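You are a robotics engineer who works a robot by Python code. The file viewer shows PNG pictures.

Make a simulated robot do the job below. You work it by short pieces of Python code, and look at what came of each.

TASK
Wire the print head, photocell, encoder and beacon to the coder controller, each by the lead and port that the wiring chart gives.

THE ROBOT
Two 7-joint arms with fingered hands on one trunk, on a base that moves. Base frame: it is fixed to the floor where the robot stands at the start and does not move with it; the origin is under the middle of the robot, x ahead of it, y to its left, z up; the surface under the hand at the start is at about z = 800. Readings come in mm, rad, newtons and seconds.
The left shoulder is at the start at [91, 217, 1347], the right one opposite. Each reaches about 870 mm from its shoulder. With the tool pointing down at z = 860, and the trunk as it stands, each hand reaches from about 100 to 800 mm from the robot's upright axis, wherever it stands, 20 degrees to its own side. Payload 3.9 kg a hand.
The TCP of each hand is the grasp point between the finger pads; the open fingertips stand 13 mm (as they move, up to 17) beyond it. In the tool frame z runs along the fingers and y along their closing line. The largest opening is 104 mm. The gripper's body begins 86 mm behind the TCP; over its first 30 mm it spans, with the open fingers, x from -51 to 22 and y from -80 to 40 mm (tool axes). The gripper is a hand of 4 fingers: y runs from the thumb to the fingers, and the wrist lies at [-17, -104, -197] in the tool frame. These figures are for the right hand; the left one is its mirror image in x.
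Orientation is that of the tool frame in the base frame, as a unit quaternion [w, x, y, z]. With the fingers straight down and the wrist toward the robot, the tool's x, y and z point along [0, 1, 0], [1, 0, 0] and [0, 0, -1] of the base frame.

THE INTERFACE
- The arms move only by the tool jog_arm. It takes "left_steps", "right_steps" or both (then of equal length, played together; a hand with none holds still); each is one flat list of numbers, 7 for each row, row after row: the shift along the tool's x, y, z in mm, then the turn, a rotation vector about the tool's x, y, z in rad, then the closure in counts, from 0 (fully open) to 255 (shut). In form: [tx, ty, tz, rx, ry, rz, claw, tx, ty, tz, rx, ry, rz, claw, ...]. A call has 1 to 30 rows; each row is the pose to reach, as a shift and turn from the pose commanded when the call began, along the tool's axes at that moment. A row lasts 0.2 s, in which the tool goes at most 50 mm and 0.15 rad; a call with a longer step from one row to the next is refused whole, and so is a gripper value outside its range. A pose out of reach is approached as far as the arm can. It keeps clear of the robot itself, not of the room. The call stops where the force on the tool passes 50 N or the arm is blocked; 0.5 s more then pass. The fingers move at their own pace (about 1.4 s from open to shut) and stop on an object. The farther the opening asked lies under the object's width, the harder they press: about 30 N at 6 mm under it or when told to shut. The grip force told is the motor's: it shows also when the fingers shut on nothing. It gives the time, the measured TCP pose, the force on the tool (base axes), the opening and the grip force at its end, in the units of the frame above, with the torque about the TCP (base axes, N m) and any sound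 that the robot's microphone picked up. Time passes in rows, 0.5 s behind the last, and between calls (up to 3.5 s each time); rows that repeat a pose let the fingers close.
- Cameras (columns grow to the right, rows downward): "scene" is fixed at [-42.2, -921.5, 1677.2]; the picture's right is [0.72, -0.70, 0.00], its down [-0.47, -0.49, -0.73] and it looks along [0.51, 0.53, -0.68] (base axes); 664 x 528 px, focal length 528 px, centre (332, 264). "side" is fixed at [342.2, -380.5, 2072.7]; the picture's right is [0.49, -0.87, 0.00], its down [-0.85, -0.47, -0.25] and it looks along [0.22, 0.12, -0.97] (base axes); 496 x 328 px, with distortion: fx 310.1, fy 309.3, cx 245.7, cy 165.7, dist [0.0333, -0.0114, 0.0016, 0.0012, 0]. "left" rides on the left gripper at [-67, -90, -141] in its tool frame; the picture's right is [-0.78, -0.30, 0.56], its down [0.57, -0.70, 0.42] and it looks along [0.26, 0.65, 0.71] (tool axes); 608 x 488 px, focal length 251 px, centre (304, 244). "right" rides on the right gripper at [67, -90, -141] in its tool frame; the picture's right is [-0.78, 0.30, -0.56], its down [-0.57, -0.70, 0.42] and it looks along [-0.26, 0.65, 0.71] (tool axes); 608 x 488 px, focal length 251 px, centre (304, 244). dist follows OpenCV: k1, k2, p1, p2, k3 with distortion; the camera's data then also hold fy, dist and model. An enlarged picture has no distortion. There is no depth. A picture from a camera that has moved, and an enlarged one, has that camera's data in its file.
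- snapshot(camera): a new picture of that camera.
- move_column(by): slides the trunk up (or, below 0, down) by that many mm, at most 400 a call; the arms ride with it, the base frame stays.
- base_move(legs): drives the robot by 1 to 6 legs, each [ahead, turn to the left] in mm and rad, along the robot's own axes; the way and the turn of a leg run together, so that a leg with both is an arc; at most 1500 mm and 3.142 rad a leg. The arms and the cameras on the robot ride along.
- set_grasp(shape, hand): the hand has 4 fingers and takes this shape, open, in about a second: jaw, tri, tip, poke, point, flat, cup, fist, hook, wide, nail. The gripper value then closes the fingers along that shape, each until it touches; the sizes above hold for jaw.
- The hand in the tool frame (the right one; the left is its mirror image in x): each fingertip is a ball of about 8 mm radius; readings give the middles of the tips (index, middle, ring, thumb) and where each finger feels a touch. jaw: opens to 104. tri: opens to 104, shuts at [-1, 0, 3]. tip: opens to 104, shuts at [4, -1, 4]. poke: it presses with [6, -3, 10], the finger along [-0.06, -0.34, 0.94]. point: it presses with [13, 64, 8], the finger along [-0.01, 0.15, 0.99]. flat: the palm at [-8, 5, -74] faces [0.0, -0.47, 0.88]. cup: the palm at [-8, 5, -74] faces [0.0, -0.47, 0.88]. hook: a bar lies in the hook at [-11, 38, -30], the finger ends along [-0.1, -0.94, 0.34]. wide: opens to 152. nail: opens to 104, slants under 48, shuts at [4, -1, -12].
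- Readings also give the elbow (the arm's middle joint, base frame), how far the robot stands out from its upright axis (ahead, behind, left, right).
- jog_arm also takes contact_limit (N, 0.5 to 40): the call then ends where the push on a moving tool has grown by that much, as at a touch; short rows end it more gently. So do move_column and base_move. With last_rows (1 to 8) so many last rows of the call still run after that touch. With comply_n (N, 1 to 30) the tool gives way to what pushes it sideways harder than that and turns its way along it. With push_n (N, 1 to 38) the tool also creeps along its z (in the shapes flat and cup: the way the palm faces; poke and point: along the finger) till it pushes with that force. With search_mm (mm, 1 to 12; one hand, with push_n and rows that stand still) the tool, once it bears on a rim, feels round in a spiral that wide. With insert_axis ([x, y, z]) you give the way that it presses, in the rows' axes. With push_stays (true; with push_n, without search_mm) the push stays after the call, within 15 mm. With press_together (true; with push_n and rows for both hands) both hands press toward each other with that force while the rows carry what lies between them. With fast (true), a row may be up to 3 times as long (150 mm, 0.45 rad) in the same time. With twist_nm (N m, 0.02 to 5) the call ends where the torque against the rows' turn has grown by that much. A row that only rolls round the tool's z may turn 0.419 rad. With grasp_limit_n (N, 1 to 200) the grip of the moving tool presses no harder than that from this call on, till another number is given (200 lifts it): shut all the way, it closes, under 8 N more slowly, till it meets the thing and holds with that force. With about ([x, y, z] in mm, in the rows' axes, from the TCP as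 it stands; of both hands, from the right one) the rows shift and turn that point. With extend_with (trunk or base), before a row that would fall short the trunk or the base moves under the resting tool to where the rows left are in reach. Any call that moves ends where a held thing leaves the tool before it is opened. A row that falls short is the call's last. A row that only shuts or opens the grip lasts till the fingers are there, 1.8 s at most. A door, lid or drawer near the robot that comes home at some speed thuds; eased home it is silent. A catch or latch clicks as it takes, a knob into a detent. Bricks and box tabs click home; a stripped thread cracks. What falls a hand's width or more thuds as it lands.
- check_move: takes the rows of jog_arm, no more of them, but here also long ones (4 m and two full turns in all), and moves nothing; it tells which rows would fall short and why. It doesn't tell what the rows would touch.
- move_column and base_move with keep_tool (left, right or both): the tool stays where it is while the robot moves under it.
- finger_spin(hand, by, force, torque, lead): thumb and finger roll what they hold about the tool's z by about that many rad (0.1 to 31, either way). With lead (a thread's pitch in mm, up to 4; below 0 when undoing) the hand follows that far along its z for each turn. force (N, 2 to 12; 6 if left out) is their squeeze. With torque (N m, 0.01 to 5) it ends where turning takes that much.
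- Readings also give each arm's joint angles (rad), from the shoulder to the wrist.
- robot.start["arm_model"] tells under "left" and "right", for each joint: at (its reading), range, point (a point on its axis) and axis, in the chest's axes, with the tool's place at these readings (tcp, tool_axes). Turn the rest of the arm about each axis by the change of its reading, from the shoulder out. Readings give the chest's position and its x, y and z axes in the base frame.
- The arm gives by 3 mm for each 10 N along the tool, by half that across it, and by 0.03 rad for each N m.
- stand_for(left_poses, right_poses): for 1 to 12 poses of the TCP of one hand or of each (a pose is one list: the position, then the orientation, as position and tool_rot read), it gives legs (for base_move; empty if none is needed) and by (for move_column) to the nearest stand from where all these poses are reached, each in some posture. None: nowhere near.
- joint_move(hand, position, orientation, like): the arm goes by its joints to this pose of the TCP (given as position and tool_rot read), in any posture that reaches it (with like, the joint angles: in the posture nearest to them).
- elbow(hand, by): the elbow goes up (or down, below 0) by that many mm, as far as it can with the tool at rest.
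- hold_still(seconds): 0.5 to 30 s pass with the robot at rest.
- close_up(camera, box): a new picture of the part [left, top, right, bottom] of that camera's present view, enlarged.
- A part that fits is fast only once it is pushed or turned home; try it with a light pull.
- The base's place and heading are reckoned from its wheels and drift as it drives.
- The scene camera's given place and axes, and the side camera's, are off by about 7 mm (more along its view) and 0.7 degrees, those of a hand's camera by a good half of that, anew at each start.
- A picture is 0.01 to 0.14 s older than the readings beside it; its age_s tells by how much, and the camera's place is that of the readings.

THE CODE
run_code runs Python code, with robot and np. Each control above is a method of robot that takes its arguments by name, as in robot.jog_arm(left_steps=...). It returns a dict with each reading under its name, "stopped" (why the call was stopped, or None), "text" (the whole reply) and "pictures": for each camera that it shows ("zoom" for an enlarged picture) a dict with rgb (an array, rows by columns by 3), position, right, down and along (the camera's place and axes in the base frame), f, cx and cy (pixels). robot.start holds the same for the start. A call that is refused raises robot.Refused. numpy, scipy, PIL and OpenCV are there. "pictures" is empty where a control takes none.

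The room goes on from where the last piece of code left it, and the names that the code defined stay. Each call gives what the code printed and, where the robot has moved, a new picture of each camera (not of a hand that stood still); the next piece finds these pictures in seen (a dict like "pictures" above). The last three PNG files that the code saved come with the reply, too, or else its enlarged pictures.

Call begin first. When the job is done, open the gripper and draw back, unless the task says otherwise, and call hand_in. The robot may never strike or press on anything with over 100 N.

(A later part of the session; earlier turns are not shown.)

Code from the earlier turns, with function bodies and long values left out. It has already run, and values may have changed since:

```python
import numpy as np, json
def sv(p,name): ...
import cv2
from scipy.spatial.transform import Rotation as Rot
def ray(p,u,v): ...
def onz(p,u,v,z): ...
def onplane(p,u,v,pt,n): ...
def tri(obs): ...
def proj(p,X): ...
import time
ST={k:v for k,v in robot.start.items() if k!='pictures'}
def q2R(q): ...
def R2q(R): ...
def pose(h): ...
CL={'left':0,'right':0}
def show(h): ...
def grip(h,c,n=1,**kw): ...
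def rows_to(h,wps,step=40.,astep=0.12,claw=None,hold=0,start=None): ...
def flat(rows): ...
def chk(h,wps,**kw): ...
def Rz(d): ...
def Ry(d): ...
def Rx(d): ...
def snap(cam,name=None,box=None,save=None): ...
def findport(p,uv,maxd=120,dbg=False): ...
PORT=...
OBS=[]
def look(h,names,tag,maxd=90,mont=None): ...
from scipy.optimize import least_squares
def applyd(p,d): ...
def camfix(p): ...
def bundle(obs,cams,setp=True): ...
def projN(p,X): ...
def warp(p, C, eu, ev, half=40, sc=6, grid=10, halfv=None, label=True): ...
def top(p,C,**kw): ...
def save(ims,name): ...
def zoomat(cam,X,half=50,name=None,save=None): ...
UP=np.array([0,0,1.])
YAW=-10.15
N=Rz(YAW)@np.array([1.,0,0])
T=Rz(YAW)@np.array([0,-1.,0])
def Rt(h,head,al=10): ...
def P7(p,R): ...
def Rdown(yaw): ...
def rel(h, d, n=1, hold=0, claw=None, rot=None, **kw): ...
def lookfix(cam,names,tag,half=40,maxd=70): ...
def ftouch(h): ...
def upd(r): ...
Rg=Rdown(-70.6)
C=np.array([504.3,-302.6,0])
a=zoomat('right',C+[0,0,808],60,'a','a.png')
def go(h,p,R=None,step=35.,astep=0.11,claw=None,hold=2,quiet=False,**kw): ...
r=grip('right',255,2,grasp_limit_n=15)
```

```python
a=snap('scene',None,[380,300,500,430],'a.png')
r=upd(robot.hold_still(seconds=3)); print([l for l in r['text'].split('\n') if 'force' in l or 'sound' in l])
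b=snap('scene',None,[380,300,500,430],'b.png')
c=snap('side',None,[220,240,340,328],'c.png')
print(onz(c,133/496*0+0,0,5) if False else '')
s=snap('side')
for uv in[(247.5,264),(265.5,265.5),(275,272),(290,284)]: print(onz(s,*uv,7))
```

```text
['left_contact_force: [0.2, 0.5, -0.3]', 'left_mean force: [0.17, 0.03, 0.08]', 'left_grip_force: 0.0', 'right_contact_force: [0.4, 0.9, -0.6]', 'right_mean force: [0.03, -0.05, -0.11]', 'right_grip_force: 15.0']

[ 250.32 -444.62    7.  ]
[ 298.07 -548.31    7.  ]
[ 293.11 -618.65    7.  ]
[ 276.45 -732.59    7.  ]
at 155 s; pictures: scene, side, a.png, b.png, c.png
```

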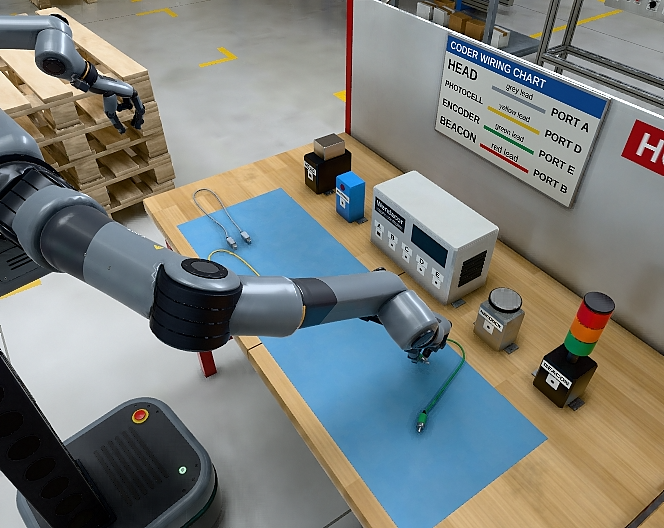

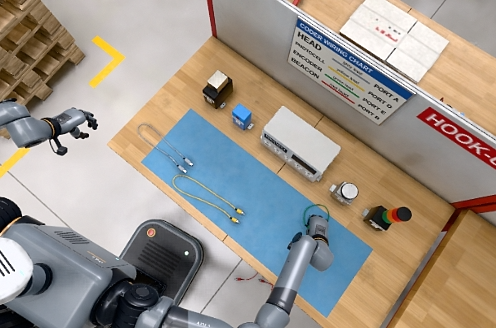

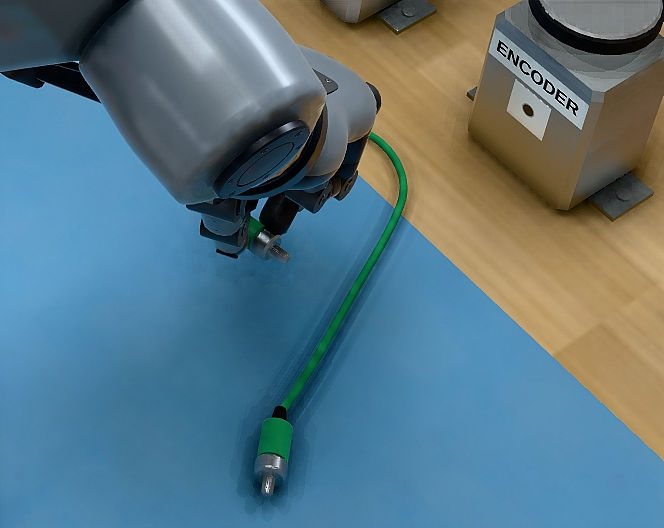

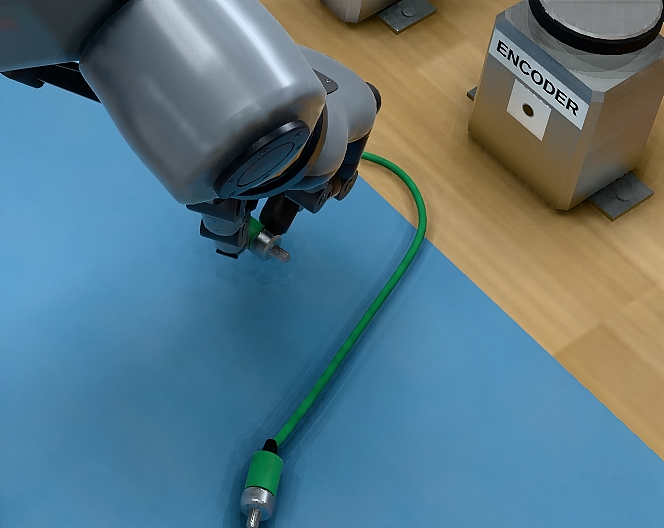

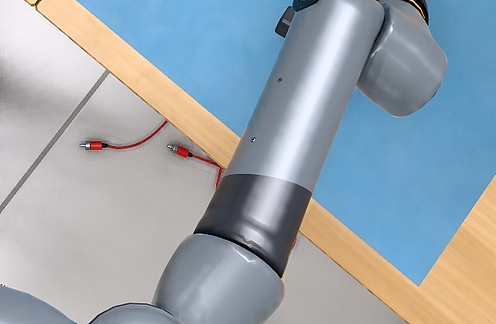

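```python
ims=[]
def ov(cam='scene',C=(560,-620,803),half=160,sc=1.5):
    z=zoomat(cam,C,110 if cam=='scene' else 70); return top(z,C,half=half,sc=sc,grid=50)
ims.append(ov())
go('right',[535,-560,822],Rdown(10),step=10,hold=0)
rel('right',[0,0,-12],8,contact_limit=2.5)
ims.append(ov())
grip('right',185,1)
upd(robot.hold_still(seconds=2))
ims.append(ov())
save(ims,'a.png'); print(ST['time_s'])
```

```text
right p [ 534.3 -561.8  820.9] x [-0.17  0.98  0.01] z [-0.    0.01 -1.  ] F [-0.2, 0.4, -0.1] T [0.01, 0.0, 0.01] gap 8.6 gf 15.2 stop None
right p [ 535.6 -560.5  817.2] x [-0.17  0.98  0.01] z [ 0.    0.01 -1.  ] F [0.4, 0.0, 1.7] T [-0.01, -0.03, -0.01] gap 8.6 gf 4.5 stop stopped in row 7 (right hand): the force on the tool changed by as much as was asked; the commanded pose now lies on the row's line, as far along as the tool got
    right_touch: [[9.2, 6.7, 6.1], [-9.7, 3.5, 5.8], -, [-1.8, -7.8, 4.2]]
165.2
at 166 s; pictures: scene, right, side, a.png
```

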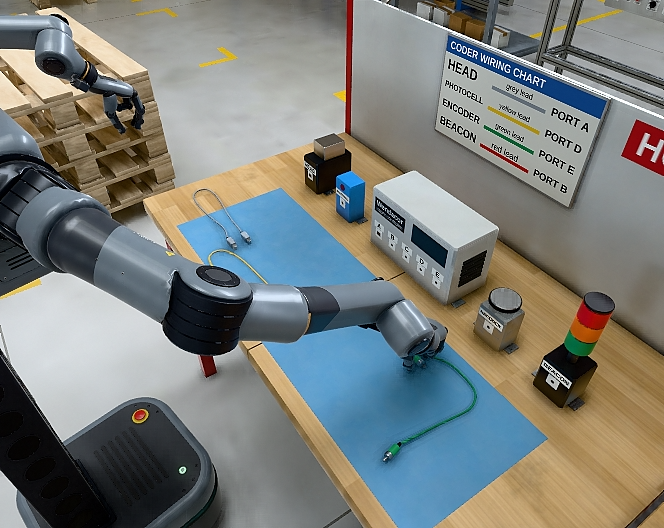

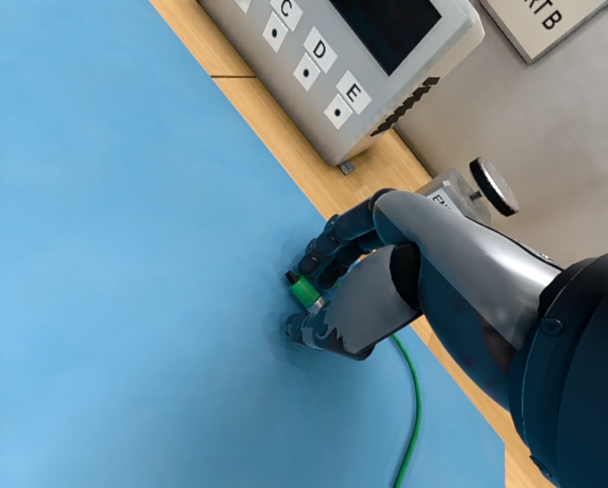

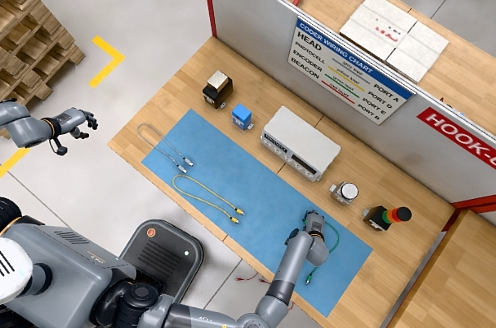

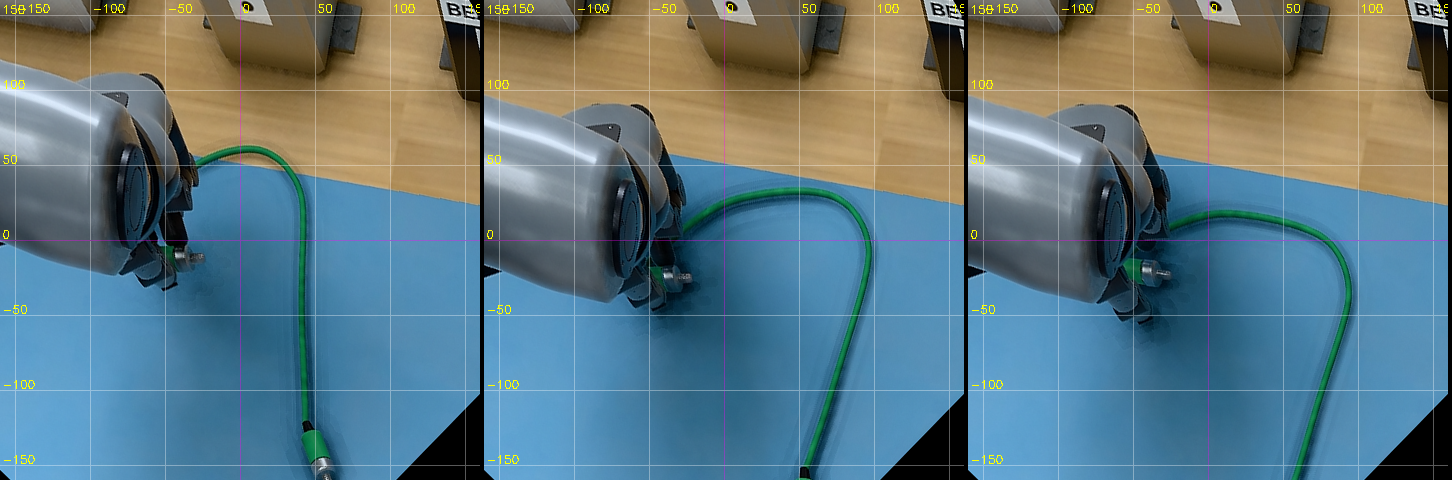

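```python
def greenfree():
    z=snap('scene',None,[330,400,450,500]); im=z['rgb'].astype(int)
    m=((im[...,1]>im[...,0]+40)&(im[...,1]>im[...,2]+15)).astype(np.uint8)
    m=cv2.morphologyEx(m,cv2.MORPH_OPEN,np.ones((17,17),np.uint8)); ys,xs=np.nonzero(m)
    return (onz(camfix(z),xs.mean(),ys.mean(),808) if len(xs) else None),z
print(ST['time_s'],greenfree()[0])
rel('right',[0,0,-2.5],1)
r=grip('right',255,1,grasp_limit_n=200); print(r.get('right_touch'))
for i in range(3):
    X,z=greenfree(); print(ST['time_s'],X); upd(robot.hold_still(seconds=1))
sv(z,'a.png')
zoomat('right',pose('right')[0],70,'a','b.png');
```

```text
165.2 [ 326.82 -677.19  808.  ]
right p [ 535.4 -561.2  813.6] x [-0.18  0.98  0.01] z [ 0.    0.01 -1.  ] F [0.4, 0.8, 2.0] T [0.0, -0.03, 0.02] gap 29.9 gf 0.0 stop None
[[8.0, 9.0, 4.1], [-11.2, 6.6, 5.4], None, [-1.1, -6.6, 3.8]]
171.6 [ 313.18 -681.13  808.  ]
172.8 [ 313.41 -680.8   808.  ]
174.0 [ 312.71 -680.99  808.  ]
at 175 s; pictures: scene, right, side, a.png, b.png
```

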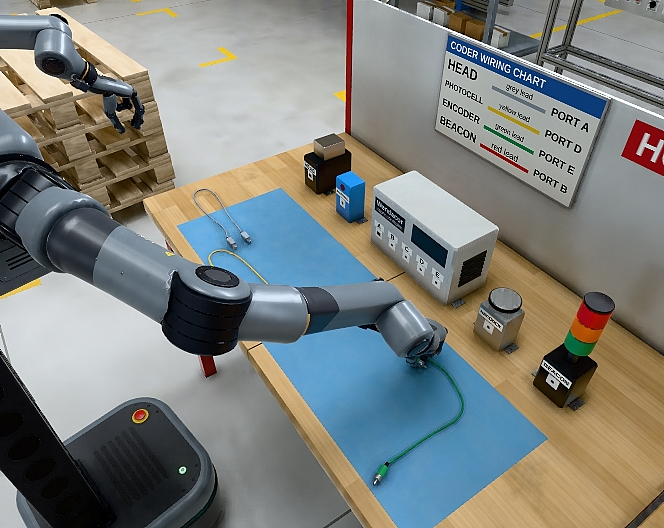

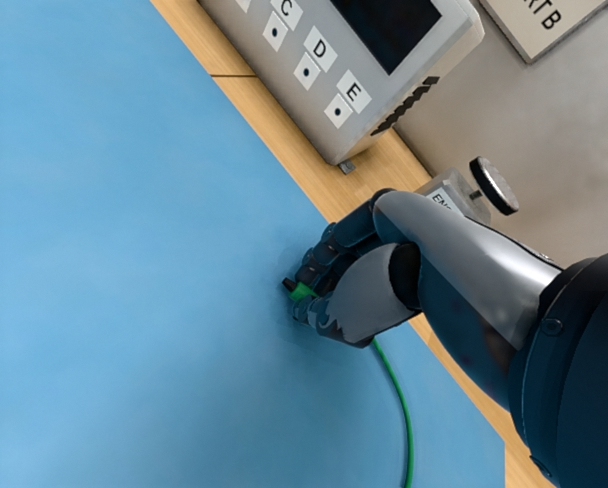

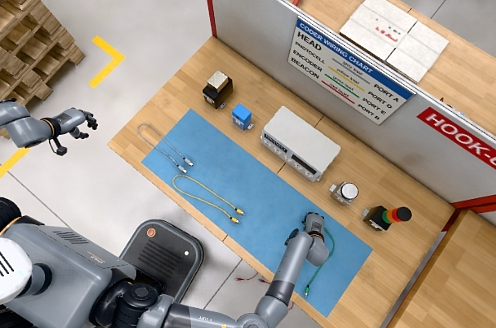

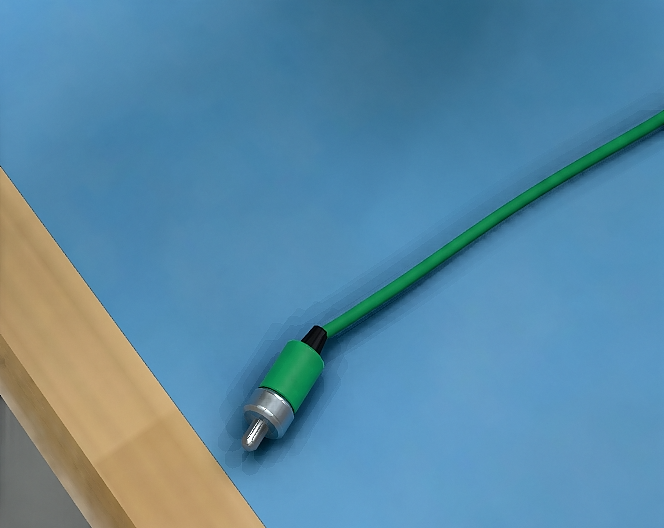

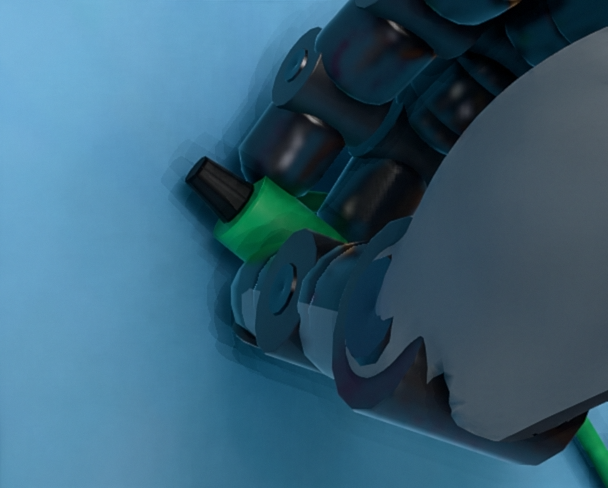

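```python
wps=[([540,-555,845],Rdown(10)),([555,-520,845],Rdown(-60)),([565,-490,845],Rdown(-130))]
print(chk('right',wps+[([565,-490,814],Rdown(-130))]).split('\n')[0])
go('right',*wps[0],step=8,hold=0)
go('right',*wps[1],astep=0.08,hold=0)
print(greenfree()[0],ST['right_elbow'])
go('right',*wps[2],astep=0.08)
print(greenfree()[0],ST['right_elbow'],ftouch('right'))
zoomat('scene',pose('right')[0],60,'a','a.png');
```

```text
every row is in reach
right p [ 540.3 -555.8  844.2] x [-0.17  0.98 -0.  ] z [ 0. -0. -1.] F [-0.5, 0.5, 0.1] T [-0.02, -0.02, -0.01] gap 6.0 gf 15.2 stop None
right p [ 555.4 -519.5  845.4] x [0.87 0.5  0.  ] z [-0.  0. -1.] F [1.3, -0.1, -0.6] T [0.0, 0.03, 0.01] gap 6.0 gf 15.2 stop None
[ 312.47 -681.09  808.  ] [164.8, -491.4, 1163.1]
right p [ 565.5 -490.4  844.9] x [ 0.77 -0.64  0.  ] z [ 0. -0. -1.] F [-0.5, -0.2, -0.2] T [-0.01, -0.01, -0.02] gap 5.1 gf 15.0 stop None
[ 312.45 -681.09  808.  ] [272.7, -399.5, 1107.2] [[8.1, 6.5, 6.1], [-11.5, 6.5, 6.9], None, [-1.4, -5.8, 4.5]]
at 184 s; pictures: scene, right, side, a.png
```

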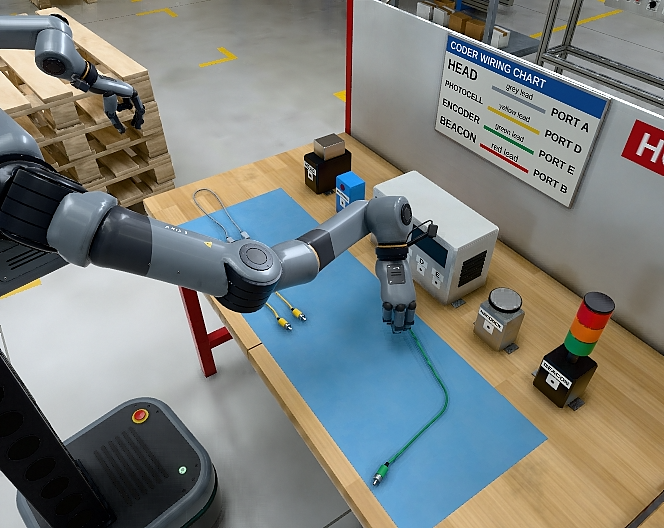

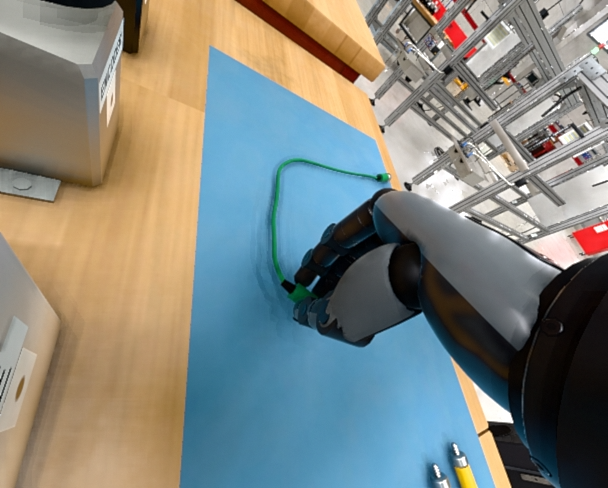

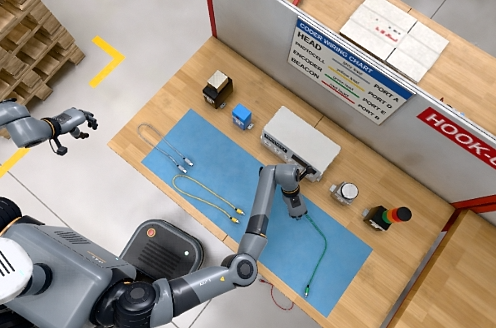

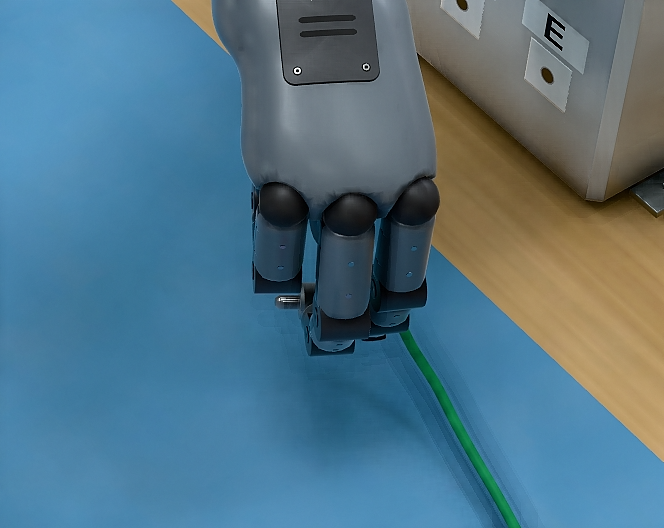

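```python
go('right',[565,-490,822],step=8,hold=0)
rel('right',[0,0,-12],12,contact_limit=2.5)
grip('right',180,1,grasp_limit_n=200)
rel('right',[0,0,70],5,grasp_limit_n=200)
for i in range(3):
    print(ST['time_s'],greenfree()[0]); upd(robot.hold_still(seconds=2))
go('right',[480,-420,1000],Rdown(-40))
a=snap('side',None,[200,200,360,328],'a.png')
```

```text
right p [ 565.1 -489.6  821.2] x [ 0.77 -0.64  0.  ] z [ 0. -0. -1.] F [-0.6, 0.4, -1.0] T [0.02, -0.01, -0.04] gap 5.1 gf 14.7 stop None
right p [ 564.7 -489.6  815.8] x [ 0.77 -0.64  0.  ] z [ 0. -0. -1.] F [0.9, 0.4, 0.8] T [-0.02, 0.02, -0.01] gap 5.1 gf 14.4 stop stopped in row 10 (right hand): the force on the tool changed by as much as was asked; the commanded pose now lies on the row's line, as far along as the tool got
    right_touch: [[7.7, 6.6, 6.5], [-10.5, 6.1, 7.7], -, [-1.9, -6.0, 4.8]]
right p [ 563.1 -487.4  885.3] x [ 0.77 -0.64  0.  ] z [ 0. -0. -1.] F [-0.5, 0.1, 0.0] T [-0.02, 0.01, -0.03] gap 28.6 gf 0.1 stop None
190.2 [ 308.92 -681.77  808.  ]
192.2 [ 308.92 -681.77  808.  ]
194.2 [ 308.92 -681.77  808.  ]
right p [ 481.9 -420.8 1001.2] x [0.65 0.76 0.  ] z [ 0. -0. -1.] F [-0.3, -0.2, -0.7] T [-0.01, 0.01, -0.06] gap 28.7 gf 0.0 stop None
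at 200 s; pictures: scene, right, side, a.png
```

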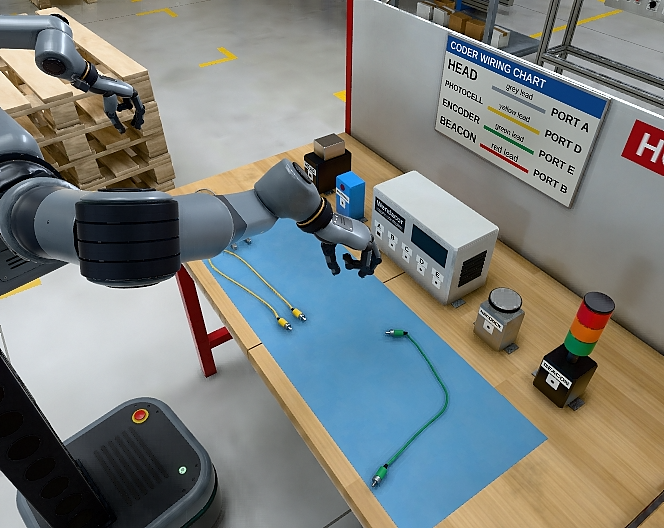

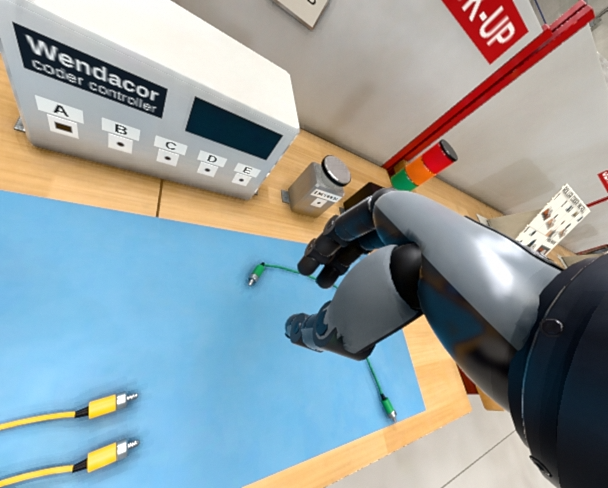

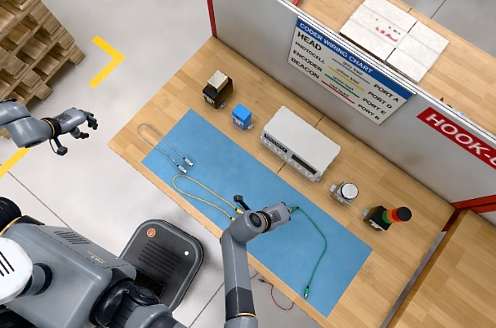

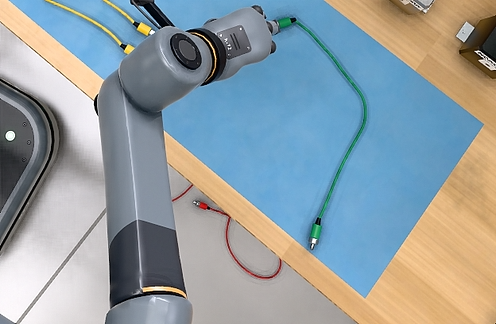

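```python
go('right',[430,-300,1150],Rdown(-10))
s=snap('side'); c=snap('scene')
print('leg foot',onz(c,209,375,0),onz(c,203,376,0),onz(c,216,373,0))
print('estop',tri([(c,141,415),(s,151.5,232.5)]),'green btn',tri([(c,183,470),(s,186.5,252.5)]))
for uv in[(135,398),(160,402),(185,422),(205,447),(217,475),(215,510)]: print(uv,onz(c,*uv,300))
z=snap('side',None,[100,190,330,328],'a.png')
save([top(s,[250,-300,0],half=700,halfv=400,sc=0.8,grid=100)],'b.png')
save([top(s,[250,-300,280],half=700,halfv=400,sc=0.8,grid=100)],'c.png')
```

```text
right p [ 459.2 -366.7 1067.1] x [0.45 0.89 0.  ] z [-0.  0. -1.] F [-0.1, 0.2, 0.0] T [-0.01, -0.01, 0.01] gap 28.7 gf 0.0 stop None
SHORT 110.3 0.295 chest axes: [[1.0, 0.0, -0.0002], [0.0, 1.0, -0.0001], [0.0002, 0.0001, 1.0]]
leg foot [448.82 254.17   0.  ] [429.88 266.26   0.  ] [473.23 243.18   0.  ]
estop (array([144.73, 135.91, 206.91]), array([5.96, 5.96])) green btn (array([144.84, -99.47, 187.71]), array([4.4, 4.4]))
(135, 398) [153.74 129.86 300.  ]
(160, 402) [200.38  65.22 300.  ]
(185, 422) [217.32 -43.99 300.  ]
(205, 447) [ 214.58 -149.48  300.  ]
(217, 475) [ 191.77 -239.29  300.  ]
(215, 510) [ 134.62 -311.7   300.  ]
at 201 s; pictures: scene, right, side, a.png, b.png, c.png
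```

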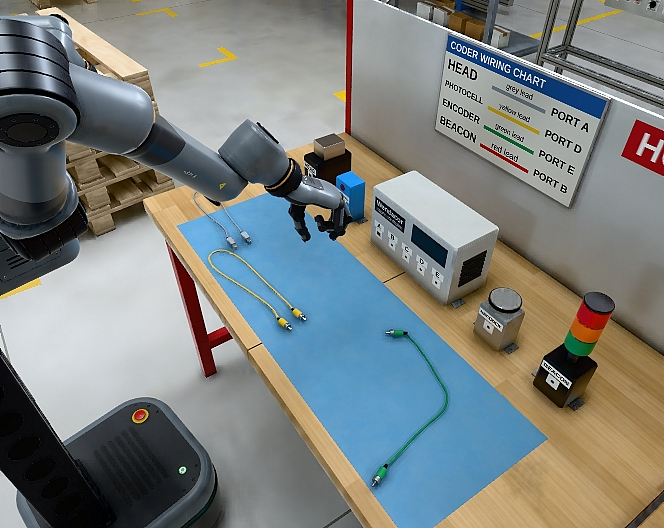

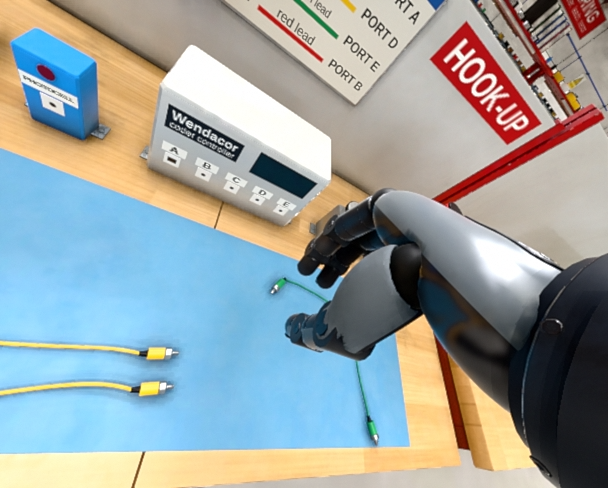

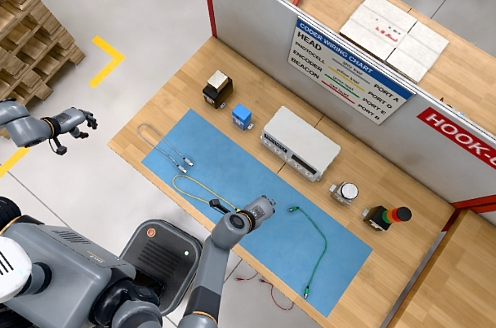

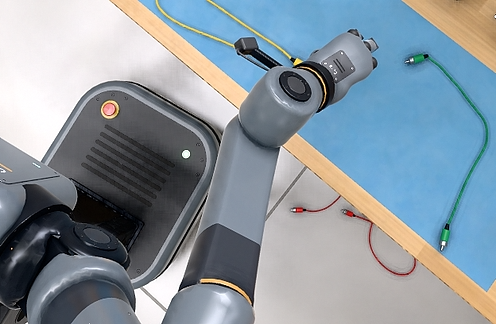

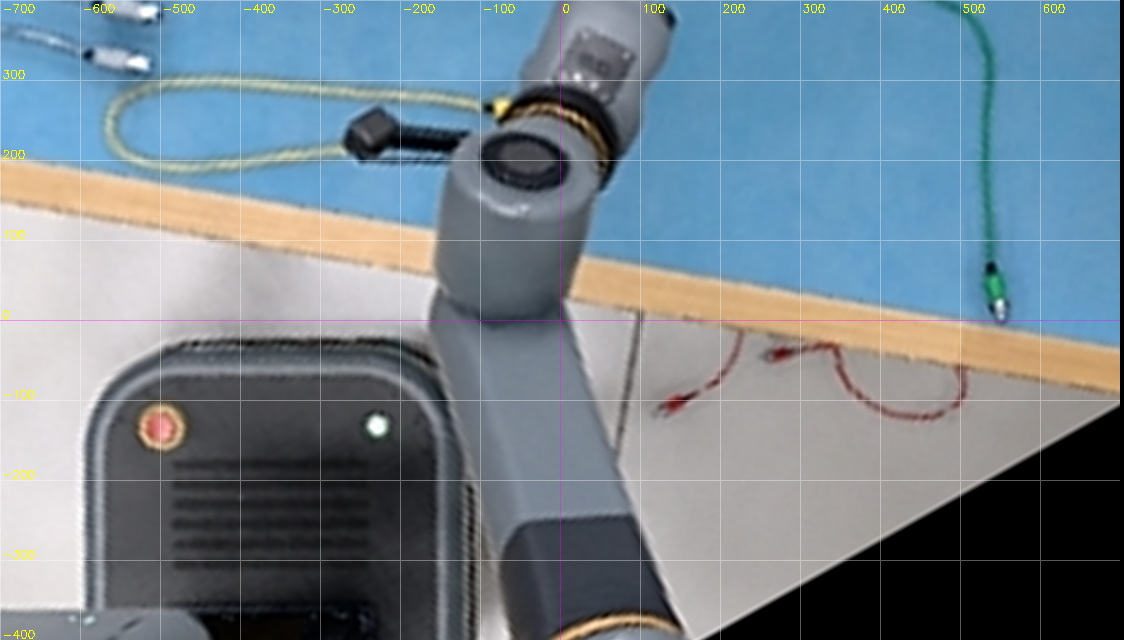

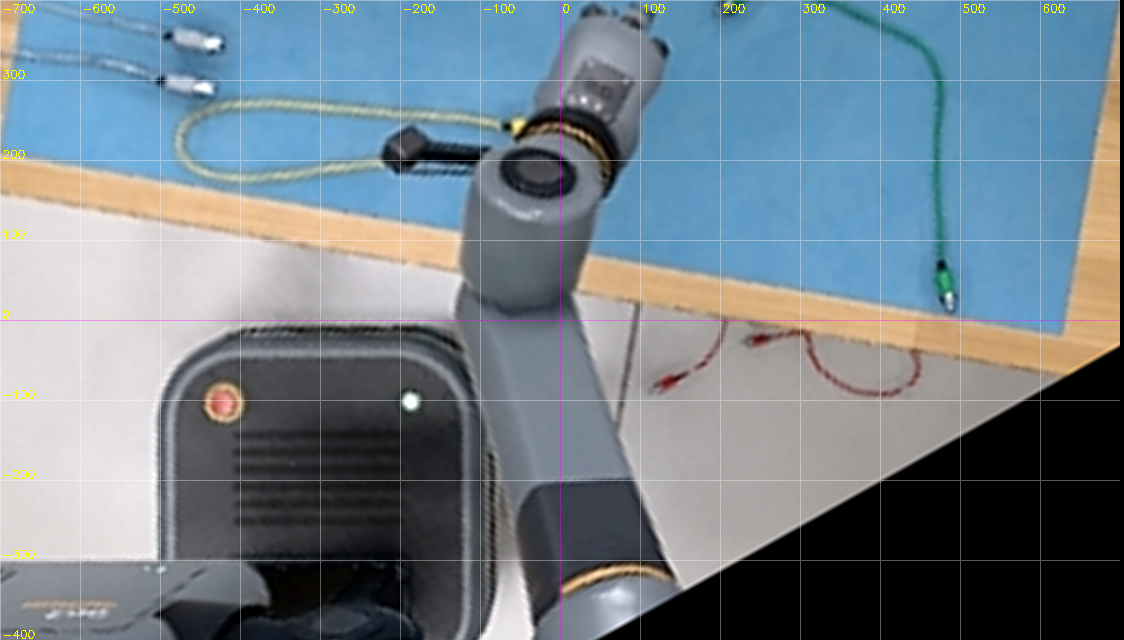

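```python
AM=robot.start['arm_model']
def fk(h,q):
    m=AM[h];R=np.eye(3);t=np.zeros(3);pts=[]
    for i in range(7):
        a=np.array(m['axis'][i]);a/=np.linalg.norm(a);pt=np.array(m['point'][i])
        pts.append(R@pt+t)
        Ri=Rot.from_rotvec(a*(q[i]-m['at'][i])).as_matrix()
        t=t+R@(pt-Ri@pt);R=R@Ri
    return R@np.array(m['tcp'])+t,R@np.array(m['tool_axes']).T,np.array(pts)
def chest(): return np.array(ST['chest position']),np.array(ST['chest axes']).T
for h in('left','right'):
    p,R,pts=fk(h,ST[h+'_joint angles']);c,Rc=chest();print(c+Rc@p,pose(h)[0],np.abs(Rc@R-pose(h)[1]).max().round(3),c+Rc@pts[3],ST[h+'_elbow'])
def ik(h,p,R,c,Rc,seeds=None,ntry=10,rng=np.random.default_rng(0)):
    lo,hi=np.array(AM[h]['range']).T;pl=Rc.T@(np.array(p)-c);Rl=Rc.T@R;mid=(lo+hi)/2;hw=(hi-lo)/2
    def res(q):
        pp,RR,pts=fk(h,q)
        mar=np.minimum(q-lo,hi-q); 
        side=pts[3][1]*(1 if h=='left' else -1)
        return np.concatenate([(pp-pl),300*Rot.from_matrix(Rl.T@RR).as_rotvec(),6*np.maximum(0,0.6-mar)**2,[0.02*max(0,200-side),0.03*max(0,930-(c[2]+pts[3][2]))]])
    out=[]
    sd=list(seeds or [])+[lo+(hi-lo)*rng.uniform(.15,.85,7) for _ in range(ntry)]
    for q0 in sd:
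        s=least_squares(res,np.clip(q0,lo+1e-3,hi-1e-3),bounds=(lo,hi),max_nfev=60)
        if np.linalg.norm(s.fun[:6])<2: out.append((s.cost,s.x,np.minimum(s.x-lo,hi-s.x).min(),c+Rc@fk(h,s.x)[2][3]))
    out.sort(key=lambda o:o[0]);return out
t0=time.time()
for (bx,by,bh,cz) in[(140,-100,-10,1200),(160,-100,0,1150)]:
    print('stand',bx,by,bh,cz)
    for h,n in[('left','head'),('left','photo'),('left','A'),('right','photo'),('right','A'),('right','D'),('right','enc'),('right','bea')]:
        o=ik(h,PORT[n]-N*18,Rt(h,YAW),np.array([bx,by,cz]),Rz(bh),ntry=5)
        print('  ',h,n,(o[0][1].round(2).tolist(),round(o[0][2],2),o[0][3].round().tolist()) if o else None)
print(time.time()-t0)
```

```text
[ 420.89  278.08 1050.07] [ 421.6  279.2 1049.6] 0.001 [  45.79  498.11 1301.31] [45.3, 499.2, 1301.8]
[ 458.07 -366.65 1065.77] [ 459.2 -366.7 1067.1] 0.003 [  74.27 -392.3  1464.4 ] [77.5, -391.2, 1466.4]
stand 140 -100 -10 1200
   left head ([1.08, 0.9, -1.42, 1.68, 0.86, -1.72, 2.71], np.float64(0.29), [518.0, 227.0, 1141.0])
   left photo ([1.61, 0.42, -1.92, 1.07, -1.69, 1.5, -0.51], np.float64(0.51), [554.0, 52.0, 1224.0])
   left A ([1.33, -0.11, -1.44, 0.76, 0.98, -1.82, 2.77], np.float64(0.18), [489.0, -60.0, 1118.0])
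   right photo None
   right A ([0.71, -0.1, -0.6, 1.1, -0.26, -2.0, 2.25], np.float64(0.01), [382.0, -298.0, 995.0])
   right D ([1.5, 0.78, -1.82, 1.31, -1.9, 1.47, -0.58], np.float64(0.54), [437.0, -484.0, 1226.0])
   right enc ([0.93, 1.21, -1.35, 1.65, 0.81, -1.47, 2.46], np.float64(0.54), [308.0, -592.0, 1162.0])
   right bea ([1.15, 1.34, -1.75, 1.37, 1.01, -1.05, 2.28], np.float64(0.73), [299.0, -601.0, 1209.0])
stand 160 -100 0 1150
   left head ([1.69, 0.66, -1.91, 1.3, -1.77, 1.43, -0.68], np.float64(0.57), [530.0, 181.0, 1218.0])
   left photo ([1.62, 0.27, -1.66, 1.02, -1.86, 1.67, -0.61], np.float64(0.34), [538.0, 76.0, 1169.0])
   left A ([1.61, -0.35, -1.66, 0.59, 1.34, -1.75, 2.7], np.float64(0.05), [462.0, -75.0, 1117.0])
   right photo ([1.65, 0.21, -1.79, 0.83, -1.6, 1.72, -0.43], np.float64(0.28), [535.0, -258.0, 1171.0])
   right A ([0.5, -0.3, -0.13, 1.4, -0.89, -2.01, 1.86], np.float64(0.0), [379.0, -220.0, 919.0])
   right D ([0.37, -0.17, 0.09, 1.65, -0.89, -1.87, 1.55], np.float64(0.14), [358.0, -268.0, 893.0])
   right enc ([0.37, 1.51, -0.73, 1.92, 0.81, -1.57, 2.43], np.float64(0.44), [301.0, -605.0, 1130.0])
   right bea ([0.58, 1.7, -0.96, 1.29, -2.01, 1.11, -1.31], np.float64(0.85), [296.0, -606.0, 1185.0])
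9.563488721847534
at 201 s; pictures: none, as the robot has not moved
```

```python
r=upd(robot.base_move(legs=[[0,-0.62],[172,0],[0,0.445]]))
print(r['stopped'],r['robot x, y, heading'],r['chest position'],r['left_position'],r['right_position'])
z=snap('side',None,[120,170,350,328],'a.png')
```

```text
None [138.6, -95.0, -0.176] [138.1, -95.1, 1228.4] [603.0, 103.2, 1050.6] [523.8, -538.9, 1066.9]
at 206 s; pictures: scene, right, left, side, a.png
```

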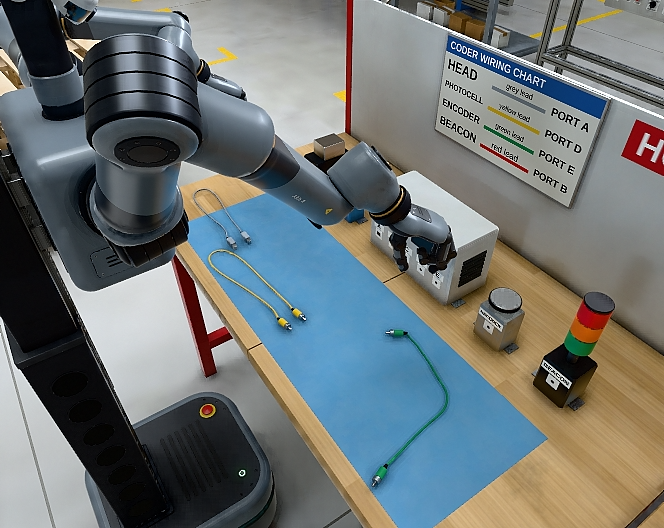

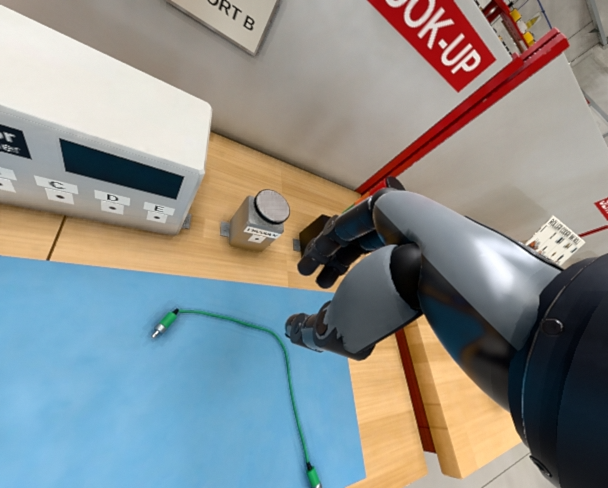

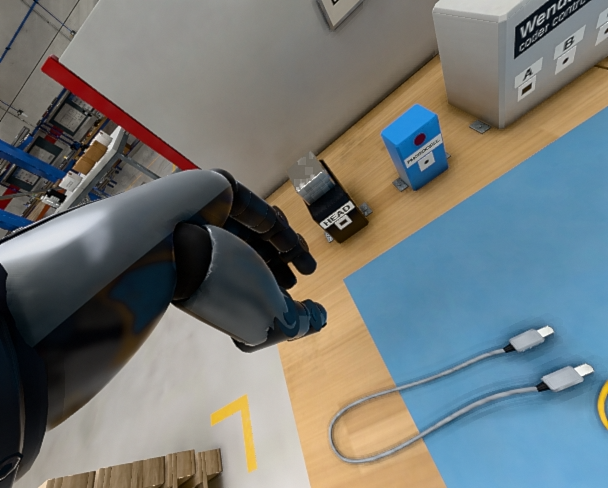

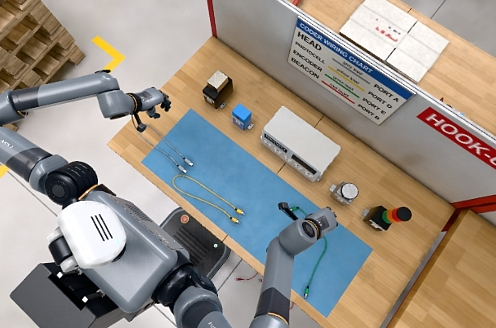

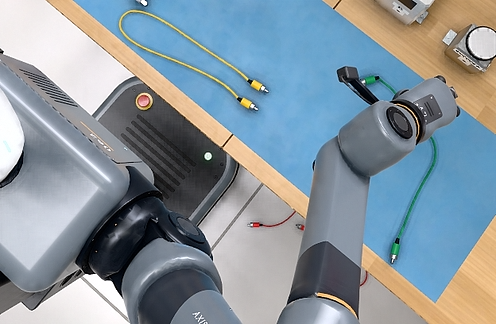

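```python
PORT0={k:v.copy() for k,v in PORT.items()}
# tidy line model
s0=np.array([PORT0[k]@T for k in PORT0]); n0=np.mean([PORT0[k]@N for k in PORT0])
print({k:(round(PORT0[k]@N-n0,1),round(PORT0[k]@T,1)) for k in PORT0},n0)
for k in PORT0: PORT0[k]=N*n0+T*(PORT0[k]@T)+UP*850.6
YAW0=YAW
def reloc(obs,prior=(30,30,0.03),z=False):
    global N,T,YAW
    c0=PORT0['A']
    def mk(x): return {k:Rz(np.degrees(x[2]))@(v-c0)+c0+[x[0],x[1],0] for k,v in PORT0.items()}
    def res(x):
        Pp=mk(x);r=[]
        for o in obs:
            q=camfix(o['p']);X=Pp[o['n']];r+=list((proj(q,X)-o['uv'])/q['f']*np.linalg.norm(X-q['position']))
        return np.array(r+list(x/np.array(prior)))
    s=least_squares(res,np.zeros(3),loss='soft_l1',x_scale=[1,1,.002]);PORT.update(mk(s.x))
    YAW=YAW0+np.degrees(s.x[2]);N=Rz(YAW)@np.array([1.,0,0]);T=Rz(YAW)@np.array([0,-1.,0])
    print('shift',s.x[:2],'yaw',round(YAW,2),[(o['tag'],o['n'],r.round(1).tolist()) for o,r in zip(obs,s.fun[:-3].reshape(-1,2))])
OBS_0=OBS; OBS=[]
look('left',['head','photo','A','B'],'l'); look('right',['C','D','E','enc'],'r')
reloc(OBS)
def Rt(h,head,al=10,roll=0):
    A=Rz(head)@np.array([1.,0,0]);c,s=np.cos(np.radians(al)),np.sin(np.radians(al))
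    x=(c*A+s*UP)*(1 if h=='right' else -1); z=s*A-c*UP
    return Rot.from_rotvec(A*np.radians(roll)*(1 if h=='right' else -1)).as_matrix()@np.array([x,np.cross(z,x),z]).T
def chk(h,wps):
    rows=rows_to(h,wps,step=400,astep=0.8)
    return robot.check_move(**{h+'_steps':flat(rows)})['text'].split('\n')[0]
pk=[([527,-2,900],Rt('left',-100,15)),([527,-2,815],Rt('left',-100,15)),([527,-2,900],Rt('left',-100,15))]
for n in('head','A'):
    w=pk+[([600,0,920],Rt('left',-55,15,30)),(PORT[n]-N*120+UP*60,Rt('left',YAW,15,60)),(PORT[n]-N*100+UP*30,Rt('left',YAW,15,90)),(PORT[n]-N*18,Rt('left',YAW,15,90))]
    print(n,chk('left',w))
    c,Rc=chest()
    for o in ik('left',PORT[n]-N*18,Rt('left',YAW,15,90),c,Rc,ntry=12)[:4]: print('   ',o[1],round(o[2],2),o[3])
print(ST['left_joint angles'])
```

```text
{'head': (np.float64(0.1), np.float64(-181.5)), 'photo': (np.float64(0.0), np.float64(-21.8)), 'A': (np.float64(0.2), np.float64(134.4)), 'E': (np.float64(0.3), np.float64(342.5)), 'enc': (np.float64(-0.5), np.float64(498.0)), 'bea': (np.float64(-0.4), np.float64(657.0)), 'B': (np.float64(0.1), np.float64(186.3)), 'C': (np.float64(-0.0), np.float64(238.3)), 'D': (np.float64(0.2), np.float64(290.6))} 778.0969387562822
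l {'head': array([-3.8, 12.5]), 'photo': array([-4.4, 13.6]), 'A': array([-4.7, 15.4]), 'B': array([-4.5, 16.7])}
r {'C': array([-28.3,   3.9]), 'D': array([-24.9,   2.6]), 'E': array([-19.9,   2.5]), 'enc': array([-12. ,   1.2])}
shift [-1.96  4.04] yaw -9.99 [('l', 'head', [-0.4, 1.0]), ('l', 'photo', [-0.3, 0.4]), ('l', 'A', [-0.2, -0.3]), ('l', 'B', [-0.5, -0.4]), ('r', 'C', [0.1, 0.3]), ('r', 'D', [0.5, 0.4]), ('r', 'E', [0.3, 0.3]), ('r', 'enc', [-0.1, 0.1])]
head every row is in reach
    [ 0.69  1.07 -1.31  1.01 -0.37  0.97 -2.03] 0.97 [ 447.95  301.2  1124.82]
    [ 0.52  0.96 -0.88  0.93 -0.76  1.09 -1.89] 0.9 [ 429.07  292.62 1085.56]
    [ 0.74  1.09 -1.4   1.03 -0.29  0.95 -2.06] 0.94 [ 452.38  301.31 1133.03]
    [ 0.46  0.89 -0.69  0.9  -0.94  1.15 -1.84] 0.86 [ 421.87  284.25 1068.08]
A every row is in reach
    [ 0.75  0.59 -1.15  1.13 -1.07  0.58 -1.35] 0.99 [ 480.42  183.65 1059.8 ]
    [ 0.76  0.6  -1.16  1.13 -1.06  0.57 -1.35] 1.0 [ 481.09  183.85 1060.72]
    [ 0.94  0.67 -1.52  1.21 -0.56  0.4  -1.59] 1.05 [ 508.34  185.93 1103.11]
    [ 0.73  0.58 -1.11  1.13 -1.12  0.6  -1.33] 0.98 [ 476.71  182.44 1054.71]
[2.084, 2.154, -2.124, 2.388, -1.862, 0.944, -2.426]
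at 206 s; pictures: scene, side, 403_zoom.png, 404_zoom.png, 405_zoom.png
```

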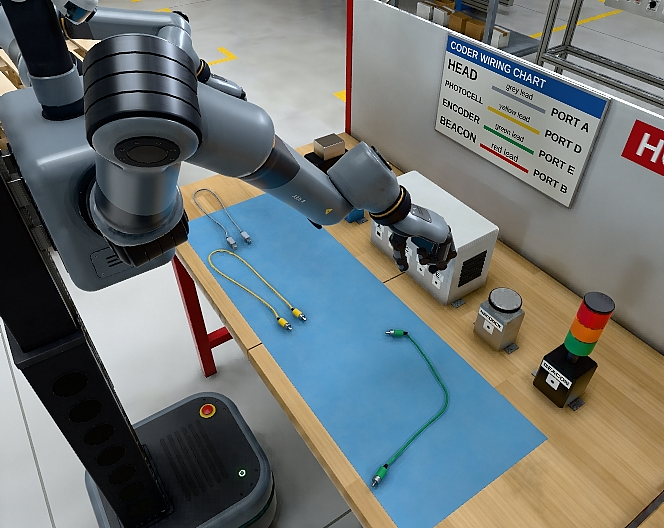

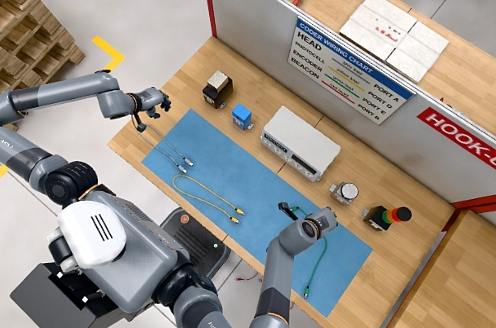

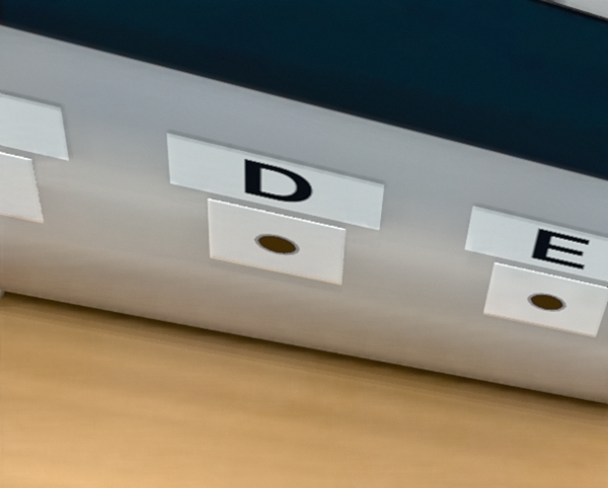

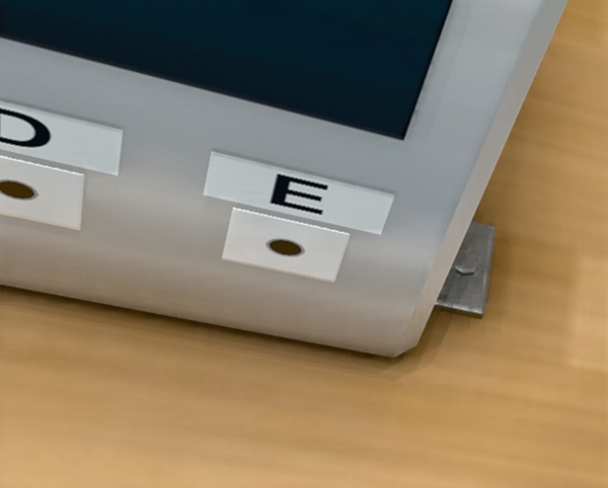

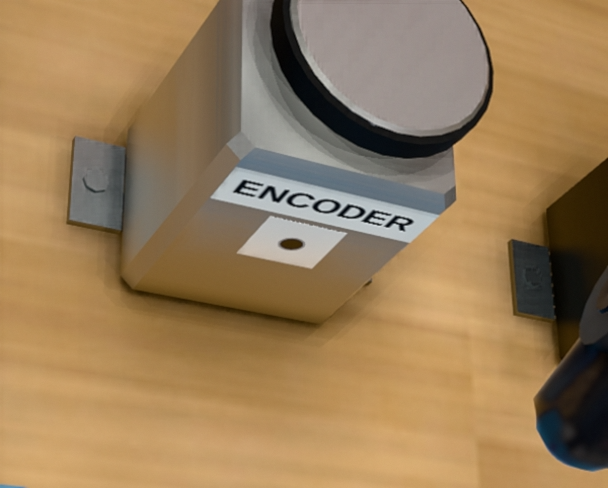

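```python
a=snap('left'); save([warp(a,PORT['photo'],T,UP,half=240,halfv=110,sc=2.2,grid=20)],'a.png')
def gos(h,p,R=None,**kw):
    if R is None: R=pose(h)[1]
    t=chk(h,[(p,R)])
    if not t.startswith('every'): raise RuntimeError(t)
    return go(h,p,R,**kw)
grip('left',172)
gos('left',[545,45,900],Rt('left',-100,12),hold=3)
a=zoomat('left',[510,0,812],70,'a','b.png')
save([top(a,[505,0,818.8],half=50,sc=7)],'c.png'); print(camfix(a)['position'])
```

```text
left p [543.7  43.9 899.3] x [ 0.17  0.96 -0.2 ] z [-0.04 -0.2  -0.98] F [0.2, 0.1, -0.6] T [0.02, 0.0, 0.01] gap 31.7 gf 0.0 stop None
[ 453.38   25.41 1044.08]
at 209 s; pictures: scene, left, side, a.png, b.png, c.png
```

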